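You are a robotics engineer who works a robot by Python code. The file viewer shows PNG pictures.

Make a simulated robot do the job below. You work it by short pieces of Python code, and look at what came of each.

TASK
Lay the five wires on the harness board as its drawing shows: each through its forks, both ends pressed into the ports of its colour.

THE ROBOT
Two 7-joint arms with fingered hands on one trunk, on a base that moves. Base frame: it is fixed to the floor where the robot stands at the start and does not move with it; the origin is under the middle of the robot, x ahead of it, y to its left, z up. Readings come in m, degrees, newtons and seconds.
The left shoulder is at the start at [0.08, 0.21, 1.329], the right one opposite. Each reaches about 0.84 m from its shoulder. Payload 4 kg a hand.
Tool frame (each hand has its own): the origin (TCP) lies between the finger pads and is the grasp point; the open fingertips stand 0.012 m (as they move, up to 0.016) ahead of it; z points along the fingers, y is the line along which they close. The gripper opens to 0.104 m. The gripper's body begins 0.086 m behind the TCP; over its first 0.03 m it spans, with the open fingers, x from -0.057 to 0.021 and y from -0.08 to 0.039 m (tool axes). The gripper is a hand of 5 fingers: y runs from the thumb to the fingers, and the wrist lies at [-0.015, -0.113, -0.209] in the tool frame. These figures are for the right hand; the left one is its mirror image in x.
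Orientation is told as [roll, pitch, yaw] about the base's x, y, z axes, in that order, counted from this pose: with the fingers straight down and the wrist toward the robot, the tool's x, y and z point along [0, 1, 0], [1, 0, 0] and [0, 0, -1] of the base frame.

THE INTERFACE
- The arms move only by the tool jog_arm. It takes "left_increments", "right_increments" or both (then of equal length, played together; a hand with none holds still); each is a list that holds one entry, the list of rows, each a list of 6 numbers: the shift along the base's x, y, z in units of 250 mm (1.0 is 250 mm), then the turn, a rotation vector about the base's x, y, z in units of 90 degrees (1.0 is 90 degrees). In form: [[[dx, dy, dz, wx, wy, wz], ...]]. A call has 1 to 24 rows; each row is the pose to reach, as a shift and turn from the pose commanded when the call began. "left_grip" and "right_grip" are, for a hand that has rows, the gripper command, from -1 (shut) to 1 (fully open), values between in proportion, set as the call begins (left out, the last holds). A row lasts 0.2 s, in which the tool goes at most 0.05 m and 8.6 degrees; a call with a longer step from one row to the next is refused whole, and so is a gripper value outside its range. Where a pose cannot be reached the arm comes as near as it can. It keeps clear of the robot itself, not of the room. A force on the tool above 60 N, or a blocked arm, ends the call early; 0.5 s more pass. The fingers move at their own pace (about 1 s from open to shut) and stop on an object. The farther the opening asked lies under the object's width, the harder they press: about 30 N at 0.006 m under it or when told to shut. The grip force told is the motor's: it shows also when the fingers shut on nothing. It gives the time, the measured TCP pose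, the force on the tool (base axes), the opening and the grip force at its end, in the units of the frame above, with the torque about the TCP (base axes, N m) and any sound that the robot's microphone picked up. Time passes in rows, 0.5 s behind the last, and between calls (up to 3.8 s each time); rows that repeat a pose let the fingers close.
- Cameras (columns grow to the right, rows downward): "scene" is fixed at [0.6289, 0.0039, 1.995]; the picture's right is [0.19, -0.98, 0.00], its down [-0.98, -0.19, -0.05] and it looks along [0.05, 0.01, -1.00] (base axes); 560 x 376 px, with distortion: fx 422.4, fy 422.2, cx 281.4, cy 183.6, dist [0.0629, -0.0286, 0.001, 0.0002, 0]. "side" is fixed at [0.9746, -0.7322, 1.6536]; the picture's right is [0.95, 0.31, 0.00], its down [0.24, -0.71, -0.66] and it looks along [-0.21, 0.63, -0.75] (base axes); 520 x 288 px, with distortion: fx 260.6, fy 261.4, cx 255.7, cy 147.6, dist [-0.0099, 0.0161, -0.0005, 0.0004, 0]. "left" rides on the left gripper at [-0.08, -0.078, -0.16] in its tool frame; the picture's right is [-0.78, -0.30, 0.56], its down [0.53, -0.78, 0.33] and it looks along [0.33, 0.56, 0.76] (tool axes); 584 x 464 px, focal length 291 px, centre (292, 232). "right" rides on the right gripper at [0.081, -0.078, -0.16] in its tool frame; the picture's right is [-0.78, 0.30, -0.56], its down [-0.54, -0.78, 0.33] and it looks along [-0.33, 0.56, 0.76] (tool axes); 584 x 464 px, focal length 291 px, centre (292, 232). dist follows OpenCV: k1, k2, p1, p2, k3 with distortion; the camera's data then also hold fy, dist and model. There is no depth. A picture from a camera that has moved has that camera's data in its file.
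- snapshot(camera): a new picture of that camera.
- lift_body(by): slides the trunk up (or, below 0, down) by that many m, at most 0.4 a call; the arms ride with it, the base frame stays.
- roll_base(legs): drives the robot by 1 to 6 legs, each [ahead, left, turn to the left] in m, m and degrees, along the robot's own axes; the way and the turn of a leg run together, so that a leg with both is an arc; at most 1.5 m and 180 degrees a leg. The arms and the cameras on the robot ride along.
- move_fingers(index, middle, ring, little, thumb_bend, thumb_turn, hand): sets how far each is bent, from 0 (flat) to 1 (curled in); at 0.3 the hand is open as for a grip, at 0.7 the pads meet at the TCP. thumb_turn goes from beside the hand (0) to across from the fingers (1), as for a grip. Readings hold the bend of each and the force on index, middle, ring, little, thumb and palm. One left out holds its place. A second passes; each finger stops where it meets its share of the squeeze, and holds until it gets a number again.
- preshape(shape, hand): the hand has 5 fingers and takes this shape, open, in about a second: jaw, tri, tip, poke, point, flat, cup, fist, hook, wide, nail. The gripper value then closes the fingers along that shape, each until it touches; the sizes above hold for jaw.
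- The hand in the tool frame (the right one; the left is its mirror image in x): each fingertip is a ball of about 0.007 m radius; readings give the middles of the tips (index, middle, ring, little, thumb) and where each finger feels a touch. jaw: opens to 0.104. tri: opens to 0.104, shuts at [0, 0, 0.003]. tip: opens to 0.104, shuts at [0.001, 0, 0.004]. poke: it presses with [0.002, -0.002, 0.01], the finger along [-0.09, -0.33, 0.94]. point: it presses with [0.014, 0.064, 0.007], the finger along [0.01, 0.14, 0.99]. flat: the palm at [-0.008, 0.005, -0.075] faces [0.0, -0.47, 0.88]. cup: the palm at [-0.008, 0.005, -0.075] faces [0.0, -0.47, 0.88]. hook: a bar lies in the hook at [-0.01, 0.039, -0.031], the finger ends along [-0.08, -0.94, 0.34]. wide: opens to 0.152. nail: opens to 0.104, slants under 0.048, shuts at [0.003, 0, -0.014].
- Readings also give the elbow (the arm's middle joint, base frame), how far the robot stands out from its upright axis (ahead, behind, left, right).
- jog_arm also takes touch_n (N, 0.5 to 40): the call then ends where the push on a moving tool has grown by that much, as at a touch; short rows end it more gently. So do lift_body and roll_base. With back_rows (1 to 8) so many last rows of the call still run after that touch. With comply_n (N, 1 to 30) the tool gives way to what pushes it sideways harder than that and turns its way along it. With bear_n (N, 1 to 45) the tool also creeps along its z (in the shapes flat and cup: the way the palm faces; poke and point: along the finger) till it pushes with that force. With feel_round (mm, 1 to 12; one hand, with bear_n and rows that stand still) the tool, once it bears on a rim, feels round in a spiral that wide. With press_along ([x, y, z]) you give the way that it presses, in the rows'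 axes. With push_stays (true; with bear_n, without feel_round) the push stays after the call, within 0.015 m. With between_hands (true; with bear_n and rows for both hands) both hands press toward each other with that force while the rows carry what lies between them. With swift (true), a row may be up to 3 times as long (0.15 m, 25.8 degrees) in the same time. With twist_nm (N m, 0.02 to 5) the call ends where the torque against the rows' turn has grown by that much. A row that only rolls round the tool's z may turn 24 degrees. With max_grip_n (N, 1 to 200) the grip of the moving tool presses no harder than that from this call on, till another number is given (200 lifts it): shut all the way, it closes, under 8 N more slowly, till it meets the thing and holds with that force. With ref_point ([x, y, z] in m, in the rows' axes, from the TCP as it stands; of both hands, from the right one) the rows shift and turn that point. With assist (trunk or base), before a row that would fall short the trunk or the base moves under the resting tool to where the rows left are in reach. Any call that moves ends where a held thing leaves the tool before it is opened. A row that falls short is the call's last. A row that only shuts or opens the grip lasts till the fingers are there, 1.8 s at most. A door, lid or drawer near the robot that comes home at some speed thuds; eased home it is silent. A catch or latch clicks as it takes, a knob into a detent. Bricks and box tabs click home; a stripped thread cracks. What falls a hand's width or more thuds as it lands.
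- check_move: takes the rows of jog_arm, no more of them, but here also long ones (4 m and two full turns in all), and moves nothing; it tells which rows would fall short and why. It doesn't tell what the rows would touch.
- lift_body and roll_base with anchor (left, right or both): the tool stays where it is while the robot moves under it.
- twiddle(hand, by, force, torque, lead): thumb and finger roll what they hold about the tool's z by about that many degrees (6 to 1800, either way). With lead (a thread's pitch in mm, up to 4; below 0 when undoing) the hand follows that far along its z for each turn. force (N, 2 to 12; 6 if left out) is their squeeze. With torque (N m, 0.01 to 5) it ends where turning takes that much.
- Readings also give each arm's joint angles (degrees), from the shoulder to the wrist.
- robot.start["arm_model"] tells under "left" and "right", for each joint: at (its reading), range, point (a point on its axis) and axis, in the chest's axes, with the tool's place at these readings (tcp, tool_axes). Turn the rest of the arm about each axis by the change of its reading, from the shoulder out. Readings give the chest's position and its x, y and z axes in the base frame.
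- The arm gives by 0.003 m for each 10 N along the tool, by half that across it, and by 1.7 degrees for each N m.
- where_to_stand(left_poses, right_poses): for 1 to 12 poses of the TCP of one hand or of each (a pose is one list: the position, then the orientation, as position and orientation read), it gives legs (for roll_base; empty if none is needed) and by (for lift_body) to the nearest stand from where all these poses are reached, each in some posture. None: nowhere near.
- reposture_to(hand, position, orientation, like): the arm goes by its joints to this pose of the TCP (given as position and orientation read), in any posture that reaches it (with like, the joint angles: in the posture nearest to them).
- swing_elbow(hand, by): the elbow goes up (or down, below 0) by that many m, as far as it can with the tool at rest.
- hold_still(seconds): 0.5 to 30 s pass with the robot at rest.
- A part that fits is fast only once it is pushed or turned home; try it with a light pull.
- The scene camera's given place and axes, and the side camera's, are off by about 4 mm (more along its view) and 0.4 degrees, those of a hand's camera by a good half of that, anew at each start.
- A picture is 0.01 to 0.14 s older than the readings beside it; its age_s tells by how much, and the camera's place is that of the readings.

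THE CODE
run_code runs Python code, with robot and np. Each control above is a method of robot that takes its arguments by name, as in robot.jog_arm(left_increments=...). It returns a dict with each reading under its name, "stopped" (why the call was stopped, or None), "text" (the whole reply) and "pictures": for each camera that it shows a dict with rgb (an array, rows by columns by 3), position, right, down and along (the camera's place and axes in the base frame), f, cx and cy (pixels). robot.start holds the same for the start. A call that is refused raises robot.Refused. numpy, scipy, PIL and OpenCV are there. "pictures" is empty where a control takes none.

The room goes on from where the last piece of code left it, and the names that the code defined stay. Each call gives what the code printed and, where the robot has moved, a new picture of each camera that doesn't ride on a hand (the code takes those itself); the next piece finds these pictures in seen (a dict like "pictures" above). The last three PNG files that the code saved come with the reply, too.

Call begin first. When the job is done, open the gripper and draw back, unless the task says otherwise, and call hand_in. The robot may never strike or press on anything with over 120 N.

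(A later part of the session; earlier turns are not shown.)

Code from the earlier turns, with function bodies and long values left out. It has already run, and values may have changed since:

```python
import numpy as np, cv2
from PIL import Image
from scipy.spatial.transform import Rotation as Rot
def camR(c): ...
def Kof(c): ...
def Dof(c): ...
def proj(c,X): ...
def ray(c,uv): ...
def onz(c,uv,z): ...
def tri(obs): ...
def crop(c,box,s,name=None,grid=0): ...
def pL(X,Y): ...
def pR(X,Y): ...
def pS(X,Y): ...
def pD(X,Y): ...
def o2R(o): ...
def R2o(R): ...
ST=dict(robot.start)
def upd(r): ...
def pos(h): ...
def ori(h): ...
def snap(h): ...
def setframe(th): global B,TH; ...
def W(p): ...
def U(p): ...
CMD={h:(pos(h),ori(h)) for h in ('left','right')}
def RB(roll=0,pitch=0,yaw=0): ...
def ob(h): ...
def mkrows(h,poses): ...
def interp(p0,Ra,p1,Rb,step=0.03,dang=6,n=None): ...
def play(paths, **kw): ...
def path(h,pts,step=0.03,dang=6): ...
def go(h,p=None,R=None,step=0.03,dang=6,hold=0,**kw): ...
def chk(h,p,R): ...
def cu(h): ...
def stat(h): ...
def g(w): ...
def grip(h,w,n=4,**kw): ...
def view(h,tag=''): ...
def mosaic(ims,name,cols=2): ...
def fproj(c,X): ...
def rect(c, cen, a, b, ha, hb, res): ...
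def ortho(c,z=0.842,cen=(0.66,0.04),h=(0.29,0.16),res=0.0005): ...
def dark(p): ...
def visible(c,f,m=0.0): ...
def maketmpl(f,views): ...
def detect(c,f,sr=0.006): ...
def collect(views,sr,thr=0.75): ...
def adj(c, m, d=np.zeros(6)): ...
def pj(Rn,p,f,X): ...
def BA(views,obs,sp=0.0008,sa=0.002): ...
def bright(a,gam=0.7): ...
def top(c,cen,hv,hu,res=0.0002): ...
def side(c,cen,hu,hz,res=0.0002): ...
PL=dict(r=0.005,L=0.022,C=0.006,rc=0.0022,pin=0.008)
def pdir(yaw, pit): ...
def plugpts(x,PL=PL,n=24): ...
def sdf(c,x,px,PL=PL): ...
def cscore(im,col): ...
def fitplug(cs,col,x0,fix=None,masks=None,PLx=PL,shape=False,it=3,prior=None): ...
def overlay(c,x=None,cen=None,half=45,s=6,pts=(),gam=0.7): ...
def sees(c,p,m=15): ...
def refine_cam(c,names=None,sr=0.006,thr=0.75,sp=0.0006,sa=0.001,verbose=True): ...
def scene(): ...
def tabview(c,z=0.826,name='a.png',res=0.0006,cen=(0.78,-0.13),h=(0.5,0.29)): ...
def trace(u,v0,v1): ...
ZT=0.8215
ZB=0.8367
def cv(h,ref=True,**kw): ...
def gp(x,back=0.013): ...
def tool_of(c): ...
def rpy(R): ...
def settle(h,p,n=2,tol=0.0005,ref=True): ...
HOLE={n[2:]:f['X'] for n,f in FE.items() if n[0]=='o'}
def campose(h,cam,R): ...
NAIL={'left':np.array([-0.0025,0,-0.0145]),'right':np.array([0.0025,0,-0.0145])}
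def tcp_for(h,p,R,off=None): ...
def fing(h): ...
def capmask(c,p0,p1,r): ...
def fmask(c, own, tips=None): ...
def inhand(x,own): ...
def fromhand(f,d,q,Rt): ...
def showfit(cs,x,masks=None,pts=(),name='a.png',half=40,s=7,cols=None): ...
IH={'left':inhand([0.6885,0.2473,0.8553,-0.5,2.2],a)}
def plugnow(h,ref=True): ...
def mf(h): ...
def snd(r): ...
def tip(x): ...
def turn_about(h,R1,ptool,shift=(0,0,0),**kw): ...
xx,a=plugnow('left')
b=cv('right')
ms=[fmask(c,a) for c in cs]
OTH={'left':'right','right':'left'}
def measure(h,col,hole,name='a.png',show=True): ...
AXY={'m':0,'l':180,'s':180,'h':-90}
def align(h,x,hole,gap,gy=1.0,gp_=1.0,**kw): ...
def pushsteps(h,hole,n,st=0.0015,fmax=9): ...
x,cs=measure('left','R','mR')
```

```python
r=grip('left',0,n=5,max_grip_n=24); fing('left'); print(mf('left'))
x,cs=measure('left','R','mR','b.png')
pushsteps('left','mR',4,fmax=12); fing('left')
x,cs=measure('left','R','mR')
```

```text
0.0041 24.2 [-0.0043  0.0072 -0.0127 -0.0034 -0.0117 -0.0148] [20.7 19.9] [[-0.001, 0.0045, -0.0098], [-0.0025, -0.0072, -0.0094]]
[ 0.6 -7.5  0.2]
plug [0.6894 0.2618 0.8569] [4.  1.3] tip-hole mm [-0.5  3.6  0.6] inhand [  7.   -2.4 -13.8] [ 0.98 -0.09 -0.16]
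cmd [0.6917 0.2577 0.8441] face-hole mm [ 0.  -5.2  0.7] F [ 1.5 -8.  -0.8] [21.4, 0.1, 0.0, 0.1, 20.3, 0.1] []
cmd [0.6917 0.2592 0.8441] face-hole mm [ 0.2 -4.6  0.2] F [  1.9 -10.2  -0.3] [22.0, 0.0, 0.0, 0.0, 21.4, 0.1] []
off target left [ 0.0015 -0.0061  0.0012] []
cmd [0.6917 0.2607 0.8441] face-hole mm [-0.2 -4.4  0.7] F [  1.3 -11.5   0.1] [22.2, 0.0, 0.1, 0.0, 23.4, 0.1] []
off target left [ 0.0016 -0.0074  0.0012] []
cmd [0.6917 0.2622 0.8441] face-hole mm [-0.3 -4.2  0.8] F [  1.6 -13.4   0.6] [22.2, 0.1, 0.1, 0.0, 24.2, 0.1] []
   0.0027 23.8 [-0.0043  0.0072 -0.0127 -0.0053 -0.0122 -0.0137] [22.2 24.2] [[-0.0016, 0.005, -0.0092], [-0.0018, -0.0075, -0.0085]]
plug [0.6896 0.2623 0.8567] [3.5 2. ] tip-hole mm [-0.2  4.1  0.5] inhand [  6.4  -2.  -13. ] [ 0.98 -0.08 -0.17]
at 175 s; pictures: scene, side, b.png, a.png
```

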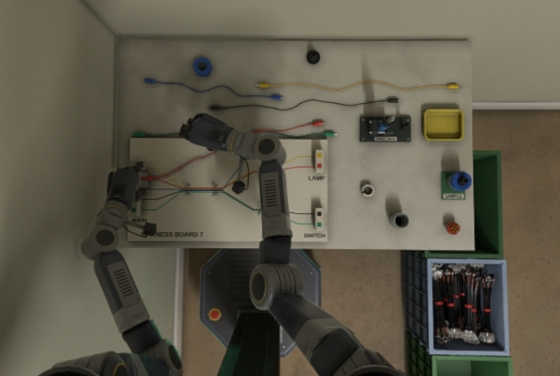

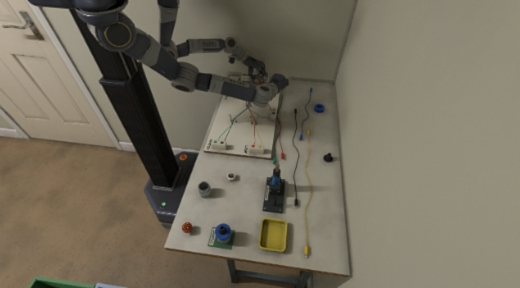

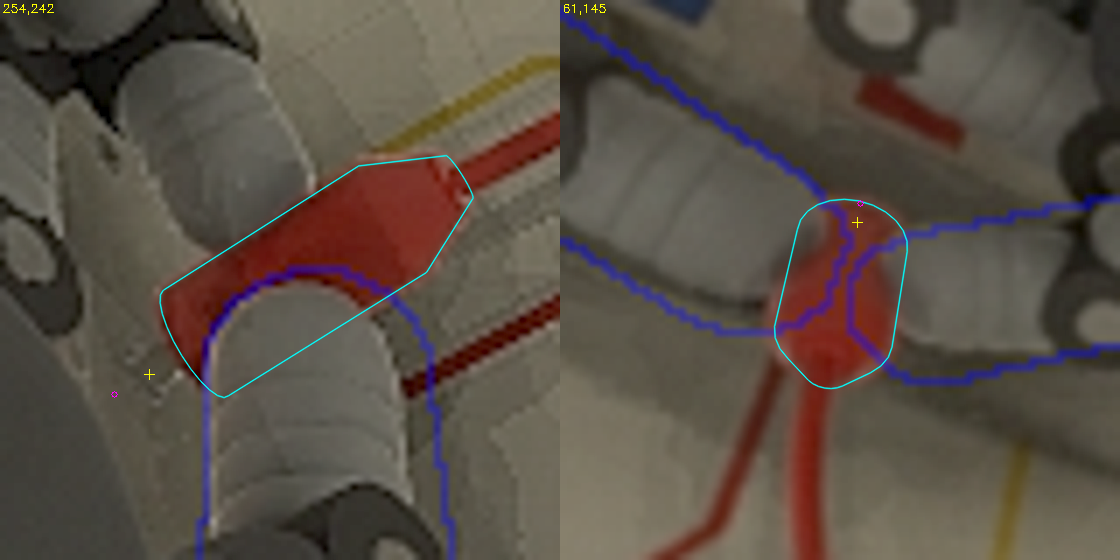

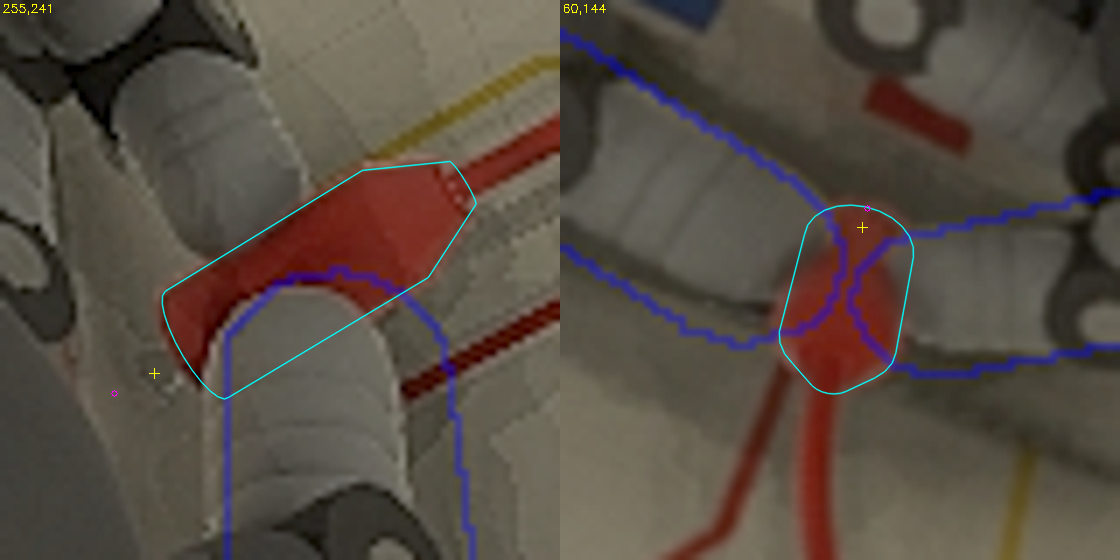

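```python
for i in range(5):
    r=go('left',cu('left')+[0,-0.0035,0],step=0.0018,hold=3); xx,a=plugnow('left'); print(np.round((xx[:3]-HOLE['mR'])*1000,1),mf('left'),ST['left_finger forces'])
r=grip('left',0,n=3,max_grip_n=16); fing('left')
x,cs=measure('left','R','mR','b.png')
go('left',cu('left')+[0.011,0,0],step=0.003,hold=2)
x,cs=measure('left','R','mR',show=False)
pushsteps('left','mR',12,st=0.0015,fmax=4.5)
x,cs=measure('left','R','mR')
```

```text
[ 0.3 -5.  -0.2] [ 1.4 -9.1  0.5] [22.6, 0.0, 0.0, 0.1, 25.4, 0.1]
[-0.6 -5.6  0.1] [ 1.3 -4.7 -0.8] [23.0, 0.0, 0.1, 0.1, 25.9, 0.0]
[-1.6 -7.5 -0.8] [-0.  -0.4  0.4] [22.5, 0.0, 0.0, 0.0, 25.3, 0.1]
[ -1.2 -12.6  -1.3] [-2.   1.  -0.8] [21.3, 0.1, 0.0, 0.1, 23.8, 0.0]
[ -1. -15.  -1.] [ 0.2 -0.  -0.1] [22.9, 0.1, 0.0, 0.0, 23.1, 0.1]
   0.0027 16.3 [-0.0043  0.0072 -0.0127 -0.0019 -0.0122 -0.0151] [16.2 16.6] [[-0.0022, 0.0045, -0.0111], [-0.0012, -0.0068, -0.0109]]
plug [0.688  0.2546 0.8567] [-0.9  6.2] tip-hole mm [-1.1 -3.6  1.1] inhand [  8.6  -1.8 -14.4] [ 0.98  0.02 -0.22]
plug [0.7016 0.2532 0.8556] [-14.6   0.1] tip-hole mm [14.7 -5.3 -1. ] inhand [  6.9   0.6 -11.8] [ 0.97  0.22 -0.06]
cmd [0.7027 0.2462 0.8441] face-hole mm [ 12.2 -12.1  -0.8] F [ 0.   0.  -0.1] [15.9, 0.0, 0.0, 0.0, 14.7, 0.1] []
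cmd [0.7027 0.2477 0.8441] face-hole mm [ 12.1 -10.4  -0.5] F [ 0.1 -0.  -0.5] [15.5, 0.0, 0.0, 0.0, 14.7, 0.0] []
cmd [0.7027 0.2492 0.8441] face-hole mm [13.  -9.7 -0.2] F [ 0.  -0.3 -0.3] [15.8, 0.1, 0.0, 0.0, 14.8, 0.0] []
cmd [0.7027 0.2507 0.8441] face-hole mm [11.9 -8.1 -1. ] F [ 0.2 -0.2  0. ] [15.9, 0.0, 0.0, 0.1, 14.9, 0.1] []
cmd [0.7027 0.2522 0.8441] face-hole mm [12.  -8.4 -0.7] F [ 0.3 -2.3 -0.2] [8.5, 0.0, 0.1, 0.1, 8.6, 0.0] []
cmd [0.7027 0.2537 0.8441] face-hole mm [12.7 -7.8 -1.8] F [ 1.1 -5.9 -0.3] [17.4, 0.1, 0.0, 0.0, 14.4, 0.0] []
plug [0.7    0.2576 0.8531] [-2.3 -9.3] tip-hole mm [11.1 -0.7 -4.9] inhand [  5.3  -1.6 -10.5] [ 1.   -0.04  0.04]
at 190 s; pictures: scene, side, b.png, a.png
```

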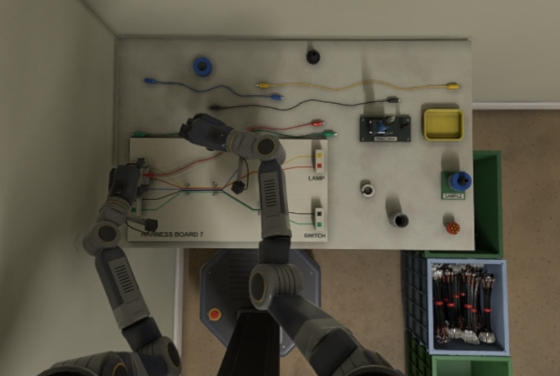

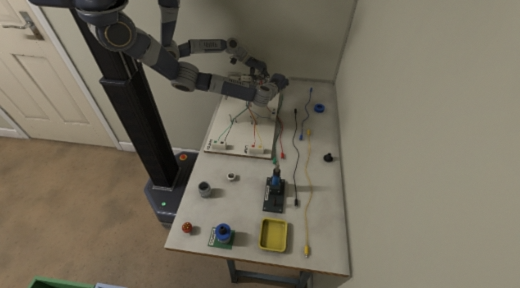

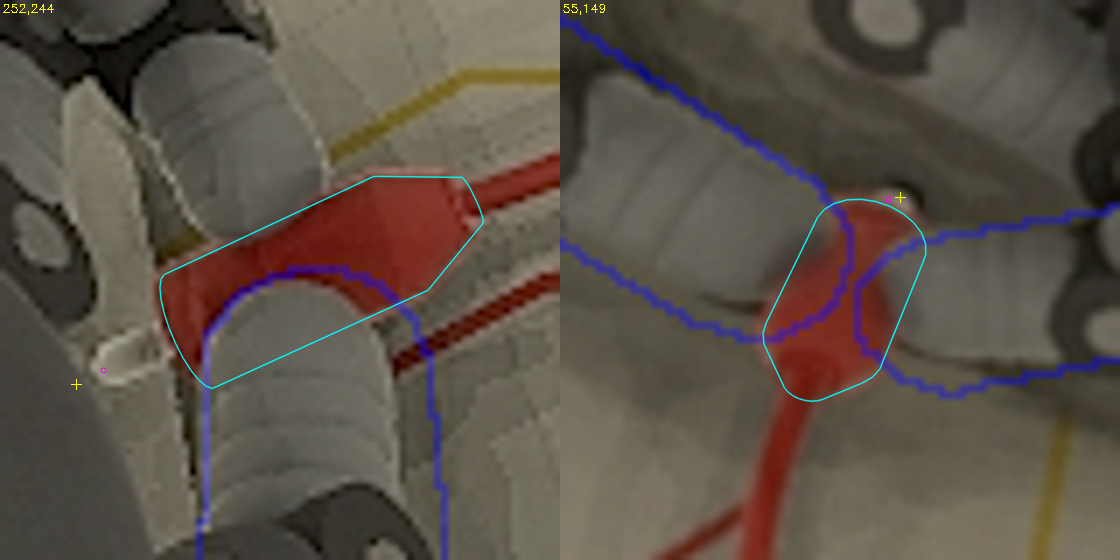

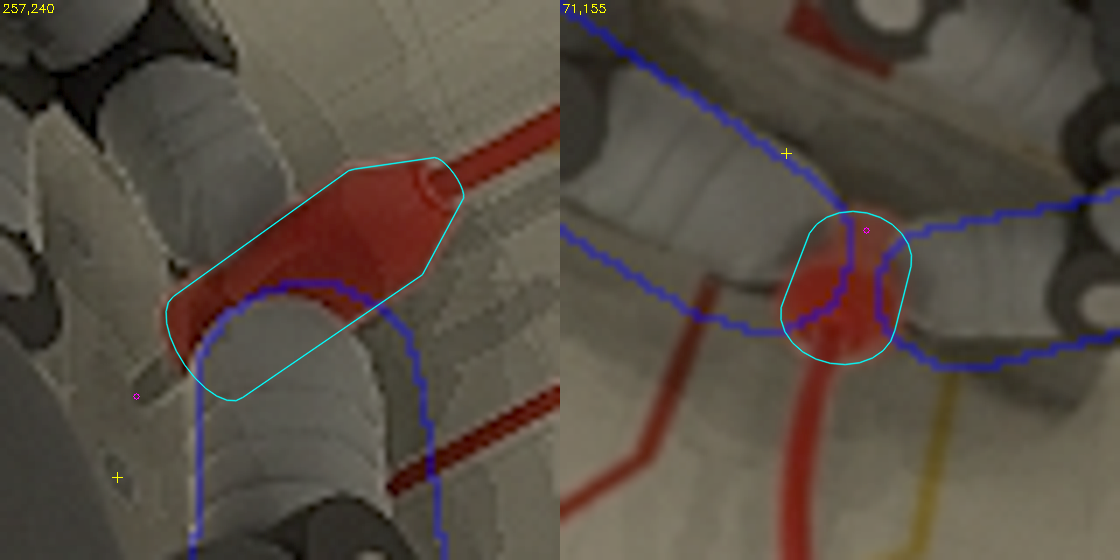

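```python
PL['pin']=0.0095
go('left',cu('left')+[0,-0.012,0],step=0.003,max_grip_n=10)
r=turn_about('left',RB(0,0,0),NAIL['left'],[0,-0.012,0]); stat('left')
r=go('left',cu('left')-[0,0,0.02],step=0.002,touch_n=2); stat('left')
r=grip('left',0.022,n=5)
r=go('left',cu('left')+[0,0,0.02],step=0.005,hold=2)
xx,a=plugnow('left'); b=cv('right')
xx[2]=ZB+0.0055
cs=[a,b]; ms=[fmask(c,a) for c in cs]
x=fitplug(cs,'R',xx,masks=ms,fix={2:(ZB+0.0055,0.0002),4:(0,0.5)}); print(x)
showfit(cs,x,ms)
```

```text
left uvz [0.7    0.2318 0.8446] cmd [0.6989 0.2315 0.8438] rpy [ 0.2 -0.2 -0. ] F [ 0.3 -0.7  0.4] open 0.0032 gf 9.9 elbow [0.292 0.174 1.032] J [8.0, -4.5, 6.4, 94.9, 10.9, -54.4, -17.8]
STOPPED: stopped in row 8 (left hand): the force on the tool changed by as much as was asked; the commanded pose now lies on the row's line, as far along as the tool got
left uvz [0.6984 0.232  0.8329] cmd [0.6984 0.232  0.8329] rpy [ 0.3 -0.2 -0.1] F [ 0.4 -2.   0.4] open 0.0042 gf 9.9 elbow [0.292 0.175 1.032] J [7.9, -4.7, 6.4, 92.7, 11.3, -52.0, -18.4]
refine right 6 med px 0.16 shift mm [0.1 0.8 0.2] deg [-0.    0.01  0.01]
[ 0.6995  0.2368  0.8422 -2.494   0.5317]
at 199 s; pictures: scene, side, a.png
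```

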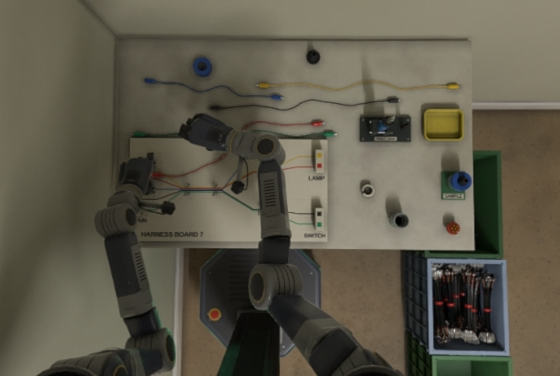

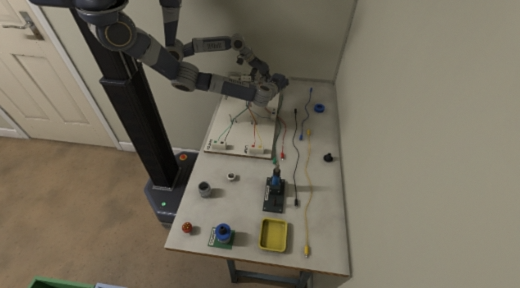

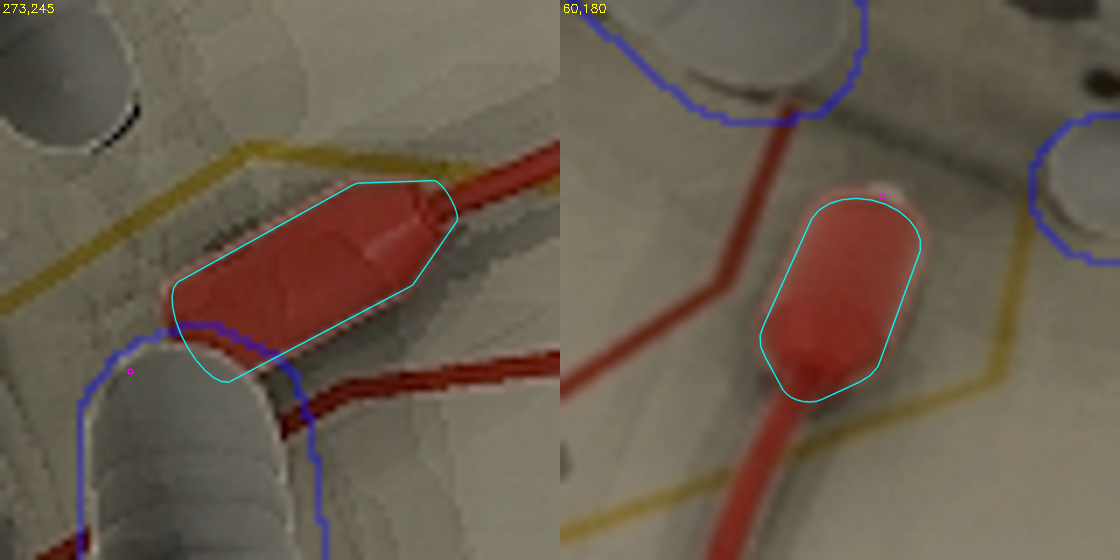

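```python
x2,P2=fitplug(cs,'R',x,masks=ms,shape=True); print(x2,P2)
PL.update(r=0.0058,L=0.022,C=0.0065,pin=0.009)
x=fitplug(cs,'R',x,masks=ms); print(x)
NAIL={'left':np.array([-0.0033,-0.0005,-0.0145]),'right':np.array([0.0033,-0.0005,-0.0145])}
def pick(h,x,zs,back=0.015,roll=8,pitch=0,lift=0.012,sq=11):
    s=1 if h=='left' else -1; yaw=x[3] if h=='left' else (x[3]%360)-180
    Rg=RB(s*roll,pitch,yaw); q=gp(x,back); q[2]=zs+0.019; t=tcp_for(h,q,Rg)
    go(h,t+[0,0,0.012],Rg,step=0.015); go(h,t,step=0.006,hold=1)
    settle(h,t,tol=0.0008)
    r=go(h,cu(h)-[0,0,0.017],step=0.001,touch_n=2)
    a=cv(h,verbose=False); q,Rt=tool_of(a); print('tips over surface',q+U(Rt@NAIL[h])-[0,0,zs])
    r=play({h:[CMD[h]]*6},**{h+'_grip':-1},max_grip_n=5,bear_n=3); fing(h)
    r=go(h,cu(h)+[0,0,lift],step=0.006,hold=1); fing(h)
    r=grip(h,0,n=3,max_grip_n=sq); fing(h); stat(h)
    c=cv(h,verbose=False); q,Rt=tool_of(c); d=pdir(x[3],0)
    IH[h]=(NAIL[h]+Rg.T@W(back*d),Rg.T@W(d))
    return a,c
a,c=pick('left',x,ZB)
x,cs=measure('left','R','mR')
```

```text
[ 0.6997  0.238   0.8418 -3.2117 -0.9373] {'r': np.float64(0.005590019533466843), 'L': np.float64(0.02025143487025552), 'C': np.float64(0.013718458054070244), 'rc': 0.0022, 'pin': 0.0095}
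[ 0.6996  0.2376  0.8419 -2.0681  1.2422]
 settle left err mm [ 0.  -0.   0.2] [ 8.   0.1 -2. ]
STOPPED: stopped in row 17 (left hand): the force on the tool changed by as much as was asked; the commanded pose now lies on the row's line, as far along as the tool got
tips over surface [0.7009 0.2217 0.0061]
   0.0073 4.8 [-0.0035  0.009  -0.0139 -0.0037 -0.0131 -0.0156] [7.2 4.7] [[-0.0037, 0.0075, -0.012], [-0.0025, -0.006, -0.0146]]
   0.007 5.5 [-0.0035  0.009  -0.0139 -0.0037 -0.0131 -0.0156] [4.1 4.2] [[-0.0032, 0.0043, -0.0134], [-0.0029, -0.0071, -0.0149]]
   0.0067 11.4 [-0.005   0.0091 -0.0141 -0.0028 -0.0118 -0.0155] [9.8 9.8] [[-0.004, 0.0038, -0.0139], [-0.0031, -0.0072, -0.015]]
left uvz [0.7007 0.2283 0.8414] cmd [0.7007 0.2265 0.841 ] rpy [ 8.   0.2 -2.1] F [-0.3 -0.4 -0.4] open 0.0067 gf 11.4 elbow [0.289 0.174 1.034] J [5.1, -5.1, 3.1, 94.8, 0.0, -52.0, -12.7]
plug [0.7015 0.237  0.854 ] [-6.2  0.2] tip-hole mm [ 13.3 -21.2  -2.6] inhand [ 11.3  -0.2 -11.8] [0.99 0.07 0.13]
at 209 s; pictures: scene, side, a.png
```

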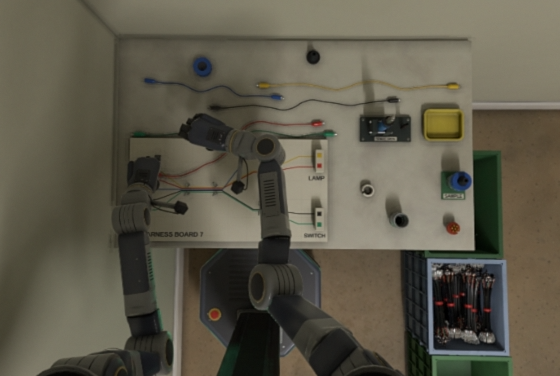

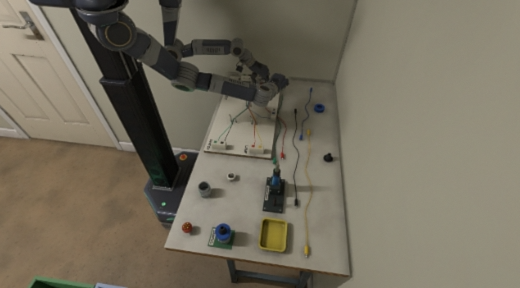

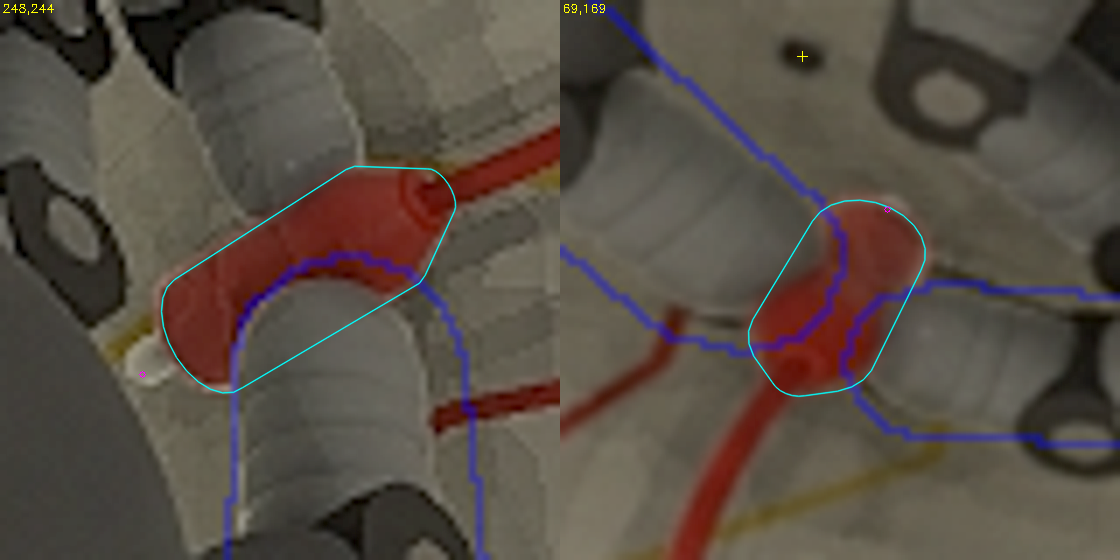

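```python
def pitchhand(h,hole,deg,**kw):
    # turn about the port's axis direction through the plug
    dR=Rot.from_rotvec(W([0,1,0])*np.radians(deg)).as_matrix()
    return turn_about(h,dR@CMD[h][1],IH[h][0],**kw)
align('left',x,'mR',0.012); pitchhand('left','mR',-12)
x,cs=measure('left','R','mR',show=False)
align('left',x,'mR',0.003)
x,cs=measure('left','R','mR',show=False)
align('left',x,'mR',0.002,0.5,0.5)
x,cs=measure('left','R','mR','b.png'); stat('left')
```

```text
plug [0.6879 0.2469 0.8559] [6.9 1.5] tip-hole mm [ -2.4 -11.4  -0.4] inhand [ 11.7  -2.1 -12.6] [ 1.   -0.04  0.09]
plug [0.6897 0.2542 0.8565] [0.1 0.5] tip-hole mm [ 0.4 -4.   0. ] inhand [ 11.3  -2.5 -13.4] [ 1.   -0.04  0.07]
plug [0.6892 0.2559 0.8569] [0.1 0.7] tip-hole mm [-0.  -2.2  0.4] inhand [ 11.7  -2.1 -12.9] [ 1.   -0.04  0.07]
left uvz [0.693  0.245  0.8439] cmd [0.6918 0.245  0.8451] rpy [  5.2 -11.7  -2.3] F [0.6 0.1 0.2] open 0.006 gf 11.0 elbow [0.247 0.173 1.046] J [1.1, -13.4, 13.1, 96.4, 17.1, -35.5, -25.5]
at 215 s; pictures: scene, side, b.png
```

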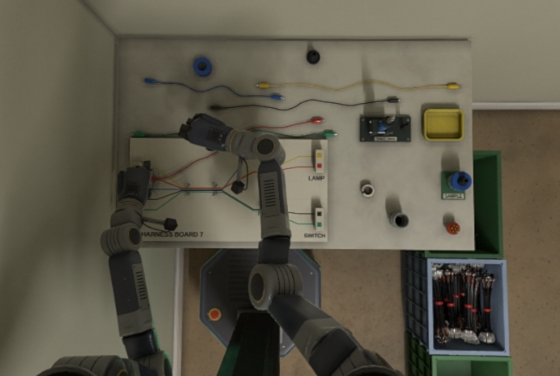

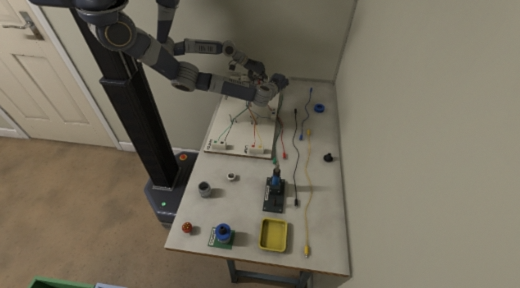

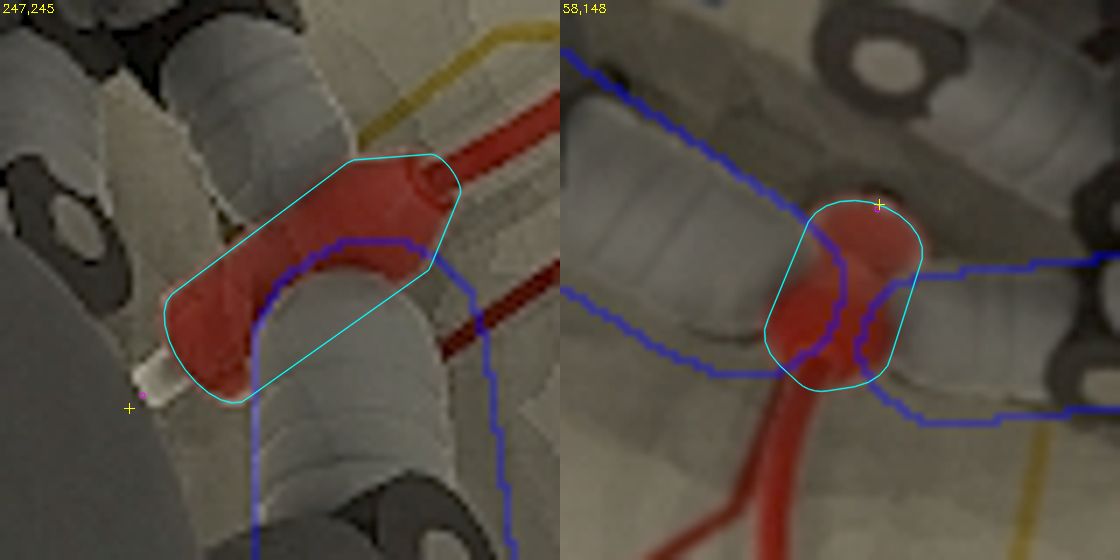

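```python
def pushsteps(h,hole,n,st=0.0015,fmax=9):
    d=pdir(AXY[hole[0]],0)
    for i in range(n):
        pa=path(h,[cu(h)+st*d]); pa+=[pa[-1]]*2
        rows=[[float(v) for v in row] for row in mkrows(h,pa)]
        r=upd(robot.jog_arm(**{h+'_increments':[rows]})); CMD[h]=pa[-1] if not r['stopped'] else (pos(h),ori(h))
        xx,a=plugnow(h); F=U(ST[h+'_mean force']); print('cmd',cu(h),'face-hole mm',np.round((xx[:3]-HOLE[hole])*1000,1),'F',mf(h),ST[h+'_finger forces'],snd(r))
        if -F@d>fmax or r['stopped'] or snd(r): break
    return r
pushsteps('left','mR',6,st=0.002,fmax=3.5)
r=grip('left',0,n=3,max_grip_n=24); fing('left')
r=pushsteps('left','mR',9,st=0.0025,fmax=19); fing('left')
x,cs=measure('left','R','mR')
print(r['text'])
```

```text
cmd [0.6918 0.247  0.8451] face-hole mm [-0.4 -9.   0.7] F [-0.1 -0.3 -0.1] [10.7, 0.1, 0.0, 0.0, 9.9, 0.1] []
cmd [0.6918 0.249  0.8451] face-hole mm [-0.5 -7.6  0.5] F [ 0.  -1.9 -0. ] [8.1, 0.1, 0.0, 0.1, 7.6, 0.0] []
cmd [0.6918 0.251  0.8451] face-hole mm [-0.6 -6.4 -0. ] F [ 0.5 -3.8  0.2] [10.9, 0.1, 0.1, 0.0, 9.8, 0.1] []
   0.0059 23.5 [-0.004   0.0094 -0.014  -0.0037 -0.0108 -0.0158] [22.4 20.9] [[-0.0037, 0.0042, -0.0131], [-0.0027, -0.0074, -0.0146]]
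cmd [0.6918 0.2535 0.8451] face-hole mm [-0.5 -5.1 -0.3] F [ 0.7 -6.  -0.7] [23.0, 0.0, 0.0, 0.0, 21.4, 0.0] []
cmd [0.6918 0.256  0.8451] face-hole mm [-0.5 -3.9 -0.3] F [ 0.2 -8.  -0.2] [23.5, 0.0, 0.0, 0.0, 21.6, 0.0] []
cmd [0.6918 0.2585 0.8451] face-hole mm [-0.3 -2.8 -0.3] F [  0.7 -10.6  -0.4] [24.1, 0.1, 0.0, 0.1, 21.7, 0.0] []
cmd [0.6918 0.261  0.8451] face-hole mm [-0.4  0.5  0.2] F [  0.2 -10.5  -0.6] [24.2, 0.0, 0.0, 0.0, 21.8, 0.1] ['heard: snap']
   0.0056 23.7 [-0.004   0.0094 -0.014  -0.0036 -0.0106 -0.016 ] [24.2 21.8] [[-0.0029, 0.0043, -0.0131], [-0.0045, -0.006, -0.0157]]
plug [0.6885 0.266  0.857 ] [ 1.3 -1.8] tip-hole mm [-0.9  7.9  0.2] inhand [ 10.   -2.3 -13.2] [ 0.99 -0.07  0.11]
clock: 221.5
left_position: [0.6348, 0.3771, 0.8439]
left_orientation: [5.0, -11.9, 7.6]
left_contact_force: [1.8, -9.0, -0.3]
left_mean force: [2.1, -10.26, -0.56]
left_torque: [0.14, 0.01, 0.06]
left_opening: 0.0056
left_grasp_force: 23.7
left_shape: nail
left_bend: [0.75, 1.0, 1.0, 1.0, 0.5, 1.0]
left_finger forces: [24.2, 0.0, 0.0, 0.0, 21.8, 0.1]
left_fingertips: [[-0.004, 0.0094, -0.014], [0.0067, -0.0023, -0.0589], [0.0245, -0.0051, -0.0661], [0.0376, -0.0049, -0.0699], [-0.0036, -0.0106, -0.016]]
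left_touch: [[-0.0029, 0.0043, -0.0131], -, -, -, [-0.0045, -0.006, -0.0157]]
left_joint angles: [0.8, -12.8, 16.5, 95.6, 22.6, -36.5, -31.6]
left_elbow: [0.213, 0.215, 1.0447]
right_position: [0.7594, 0.262, 0.9122]
right_orientation: [-0.3, -35.0, 82.3]
right_contact_force: [0.1, -0.4, 0.8]
right_mean force: [-0.02, 0.24, 0.24]
right_torque: [0.01, 0.01, 0.02]
right_opening: 0.0229
right_grasp_force: 0.0
right_shape: tip
right_bend: [0.6, 0.93, 0.95, 0.96, 0.62, 1.0]
right_finger forces: [0.1, 0.0, 0.0, 0.0, 0.1, 0.0]
right_fingertips: [[-0.0002, 0.0191, 0.0039], [-0.0086, -0.0036, -0.0473], [-0.025, -0.0075, -0.0552], [-0.0363, -0.0082, -0.0619], [-0.0007, -0.0194, 0.004]]
right_joint angles: [-45.7, 38.6, 57.2, 47.5, 44.6, -63.0, -99.9]
right_elbow: [0.4574, -0.021, 1.0845]
left joints allow a turn about the tool's z of: [160.0, -180.0]
trunk travel left (down, up): [-0.705, 0.135]
robot x, y, heading: [0.2535, 0.0157, 10.2]
stands out: [0.59, 0.27, 0.342, 0.302]
chest position: [0.2581, 0.0163, 1.3295]
chest axes: [[0.9842, 0.1768, -0.002], [-0.1768, 0.9843, 0.0004], [0.002, 0.0, 1.0]]
heard: snap
at 222 s; pictures: scene, side, a.png
```

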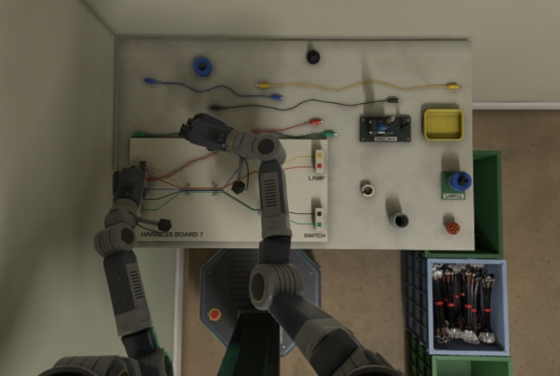

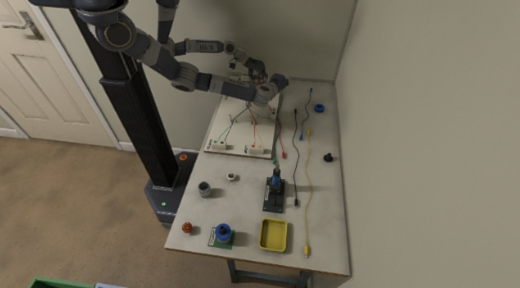

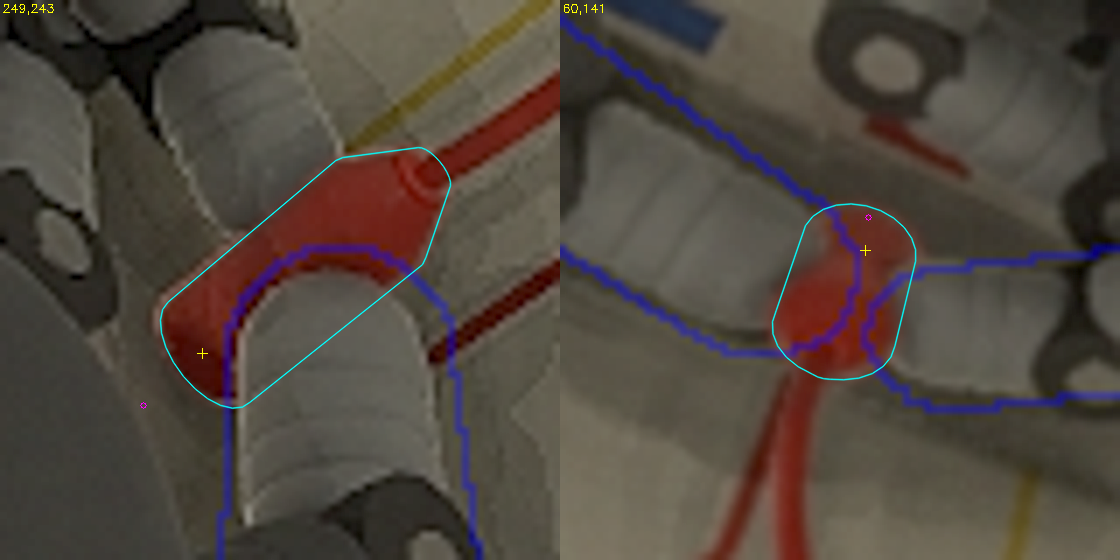

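```python
def unload_release(h,hole,pull=1.5,w=0.017):
    d=pdir(AXY[hole[0]],0)
    for i in range(8):
        F=U(ST[h+'_mean force']); push=-F@d
        if push<-pull: break
        st=np.clip((push+pull+0.5)/1.9*0.001,0.0006,0.004)
        go(h,cu(h)-st*d,hold=3); xx,a=plugnow(h); print(' back',np.round((xx[:3]-HOLE[hole])*1000,1),mf(h))
    go(h,cu(h)+0.001*d,hold=1)
    r=grip(h,w,n=5); fing(h); print(mf(h),snd(r))
    r=go(h,cu(h)+[0,0,0.03]-0.006*d,step=0.005,touch_n=3)
unload_release('left','mR')
go('left',cu('left')+[0,-0.02,0.06],step=0.02,hold=1)
a=cv('left');b=cv('right')
x=fitplug([a,b],'R',list(HOLE['mR'])+[0,0]); print(x,x[:3]-HOLE['mR'])
showfit([a,b],x,None,[HOLE['mR']],'a.png'); mosaic([bright(a['rgb']),bright(b['rgb'])],'b.png')
```

```text
back [-0.8 -1.8  0.4] [ 0.5 -5.  -1.2]
 back [-0.8 -3.6  0.2] [-0.9  0.2 -0.6]
 back [-1.3 -3.6  0.4] [ 0.2  1.7 -1.6]
   0.0169 0.1 [-0.0033  0.0163 -0.014  -0.0023 -0.0173 -0.0151] [0.1 0.1] [[-0.0017, 0.0045, -0.012], [-0.0022, -0.0075, -0.0151]]
[ 0.1  0.1 -0.6] []
refine left 4 med px 0.12 shift mm [ 0.2 -0.2 -0.1] deg [-0.01 -0.02  0.04]
refine right 4 med px 0.08 shift mm [0.4 1.1 0.8] deg [ 0.03 -0.    0.  ]
[ 0.689   0.2659  0.8565 -2.3891 -0.7666] [-0.0002 -0.0012 -0.0001]
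at 231 s; pictures: scene, side, a.png, b.png
```

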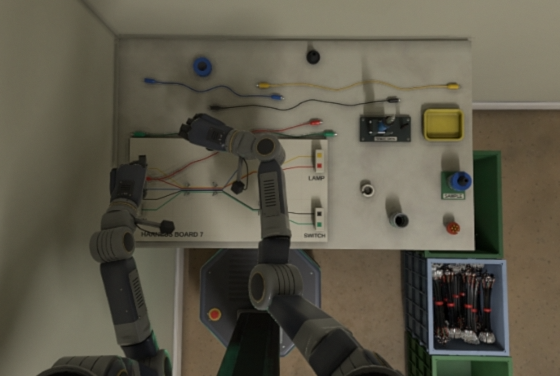

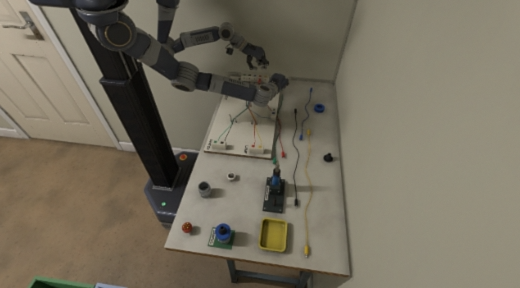

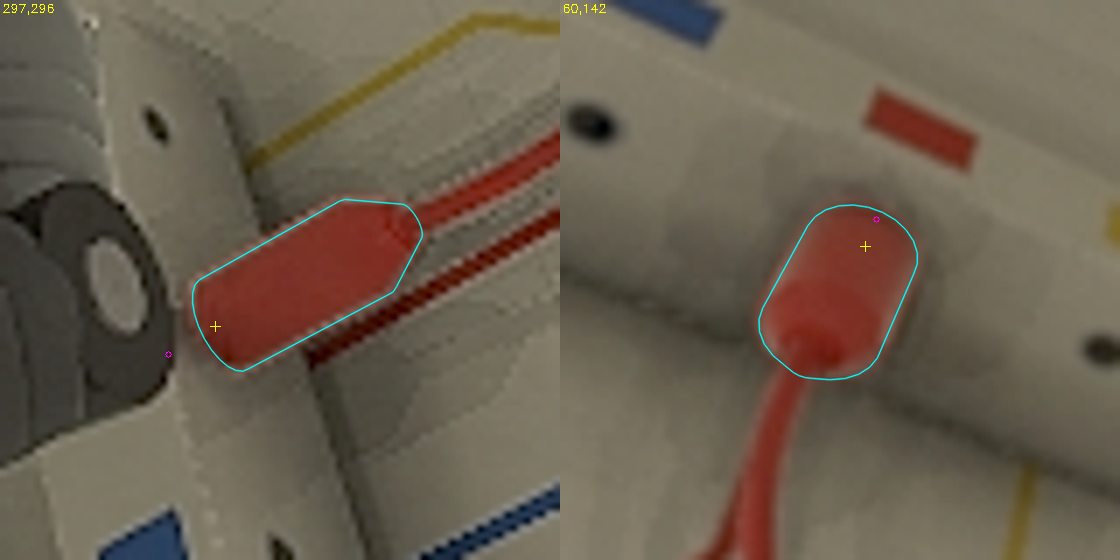

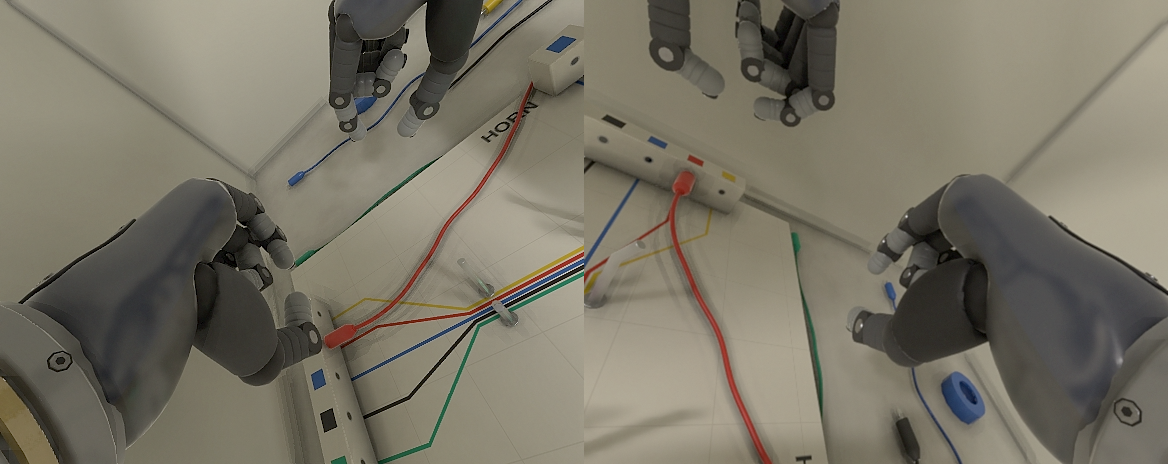

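```python
go('right',(0.78,0.0,0.98),RB(0,-15,40))
go('right',(0.84,-0.2,0.92),RB(0,0,0)); stat('right')
r=upd(robot.preshape(shape='nail',hand='right')); r=grip('right',0.022,n=5); fing('right')
go('left',(0.66,0.2,1.0),RB(0,0,-15))
sc=scene(); tabview(sc,name='a.png',cen=(0.78,0),h=(0.36,0.26),res=0.0007)
b=cv('right'); a=cv('left'); mosaic([bright(a['rgb']),bright(b['rgb'])],'b.png')
```

```text
right uvz [ 0.8409 -0.1988  0.9176] cmd [ 0.84 -0.2   0.92] rpy [-0.1  0.   0.2] F [ 0.4 -1.   0.4] open 0.0229 gf 0.0 elbow [ 0.449 -0.097  1.094] J [-45.1, 39.1, 68.7, 78.2, -21.5, -59.4, -24.9]
   0.0221 0.2 [ 0.0031  0.019  -0.0137  0.0019 -0.0192 -0.0156] [0.  0.1] []
refine right 1 med px 0.02 shift mm [-0.5  0.8 -0.1] deg [ 0.02  0.02 -0.  ]
refine left 10 med px 0.08 shift mm [-0.2  0.1 -0. ] deg [ 0.01 -0.02 -0.  ]
at 240 s; pictures: scene, side, a.png, b.png
```

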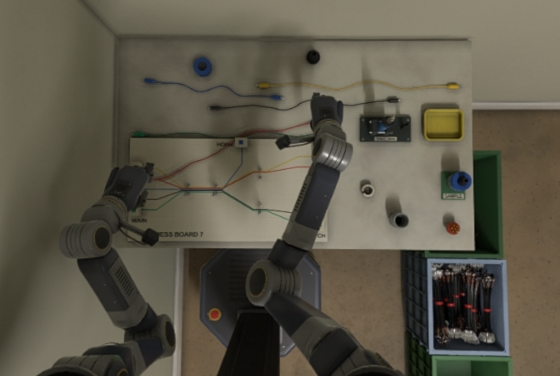

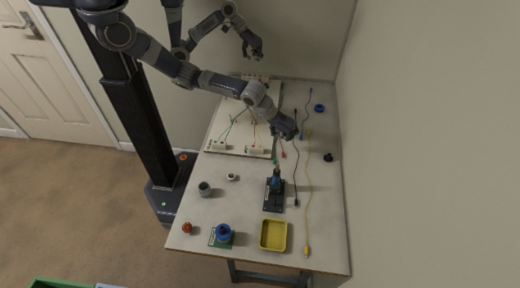

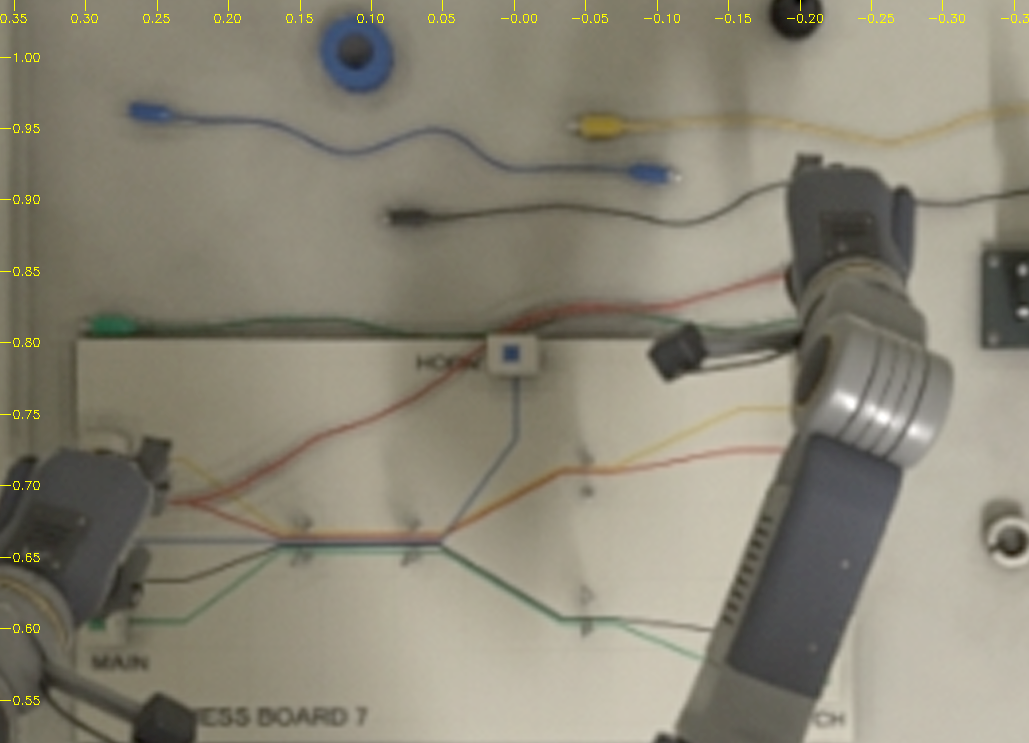

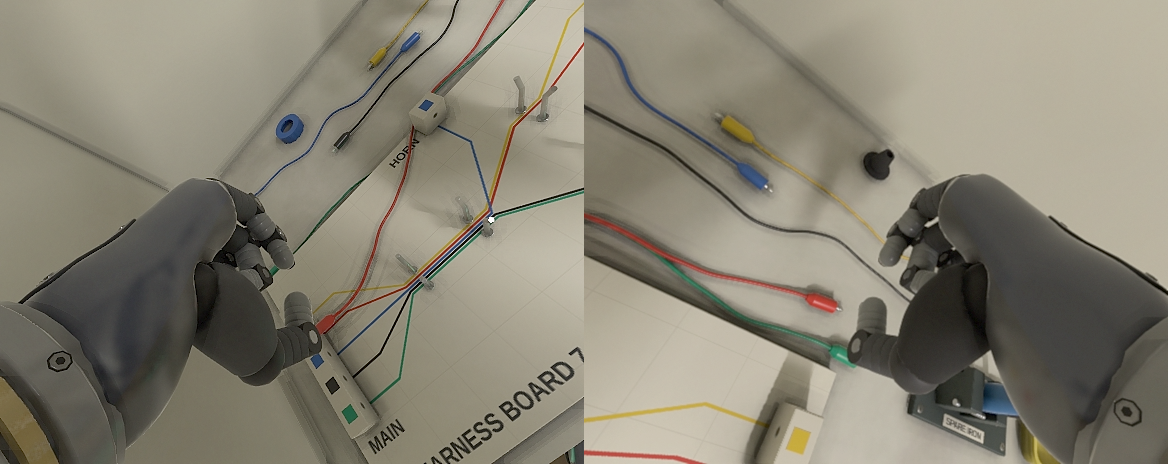

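```python
def findplug(c,col,uv,zs,yaw,extra=()):
    x0=list(U(onz(c,uv,zs+0.0057)))+[yaw,0]
    cs=[c]+list(extra); ms=[fmask(k,k) for k in cs]
    x=fitplug(cs,col,x0,masks=ms,fix={2:(zs+0.0057,0.0001),4:(0,0.3)}); print(col,x); return x
x=findplug(b,'R',(252,305),ZT,190)
showfit([b],x)
```

```text
R [  0.8499  -0.2154   0.8272 187.6782   0.0001]
at 240 s; pictures: a.png
```

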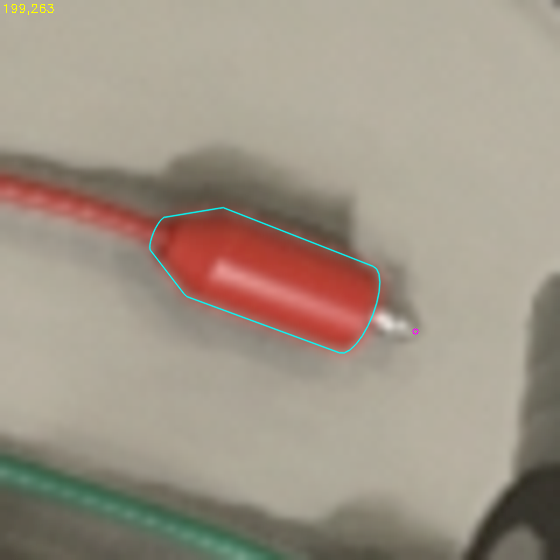

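```python
TIP={'left':np.array([0,-0.0005,0.0038]),'right':np.array([0,-0.0005,0.0038])}
def tipgrab(h,q,yaw,zs,w=0.022,roll=0,pitch=0,sq=6):
    Rg=RB(roll,pitch,yaw); t=tcp_for(h,[q[0],q[1],zs+0.02],Rg,TIP[h])
    go(h,t+[0,0,0.015],Rg,step=0.015); go(h,t,step=0.006,hold=1); settle(h,t,tol=0.001)
    r=go(h,cu(h)-[0,0,0.018],step=0.001,touch_n=2)
    a=cv(h,verbose=False); qq,Rt=tool_of(a); print('tips over surface',qq+U(Rt@TIP[h])-[0,0,zs])
    r=play({h:[CMD[h]]*6},**{h+'_grip':-1},max_grip_n=sq); fing(h); return a
r=upd(robot.preshape(shape='tip',hand='right')); r=grip('right',0.022,n=5)
a=tipgrab('right',gp(x,0.012),7.7,ZT)
go('right',cu('right')+[0,0,0.003]); r=go('right',cu('right')+[0.019,0.016,0],RB(0,0,5),step=0.005); fing('right')
go('right',cu('right')-[0,0,0.002]); r=grip('right',0.022,n=4)
go('right',cu('right')+[0,0.01,0.045],step=0.008)
r=upd(robot.preshape(shape='nail',hand='right')); r=grip('right',0.021,n=5)
b=cv('right'); uv=fproj(b,W([0.868,-0.2,0.827])); x=findplug(b,'R',uv,ZT,187); showfit([b],x,half=80,s=4)
```

```text
settle right err mm [ 0.7 -1.6 -1.3] [-0.4  0.2  7.6]
 settle right err mm [0.8 0.6 2.1] [-0.4  0.3  7.7]
 settle right err mm [-0.3  0.2 -0.6] [-0.4  0.3  7.7]
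STOPPED: stopped in row 17 (right hand): the force on the tool changed by as much as was asked; the commanded pose now lies on the row's line, as far along as the tool got
tips over surface [ 0.8492 -0.2036  0.0074]
   0.0041 5.6 [ 0.0017  0.0101  0.0044 -0.0004 -0.0108  0.0028] [6.5 6.3] [[0.001, 0.006, 0.0064], [-0.0006, -0.006, 0.0055]]
   0.0035 4.9 [ 0.0018  0.0045  0.003   0.     -0.0075  0.0023] [2.9 4.6] [[0.0009, 0.0026, 0.0058], [0.0001, -0.0038, 0.005]]
no features
R [  0.8696  -0.1987   0.8272 190.9438   0.002 ]
at 265 s; pictures: scene, side, a.png
```

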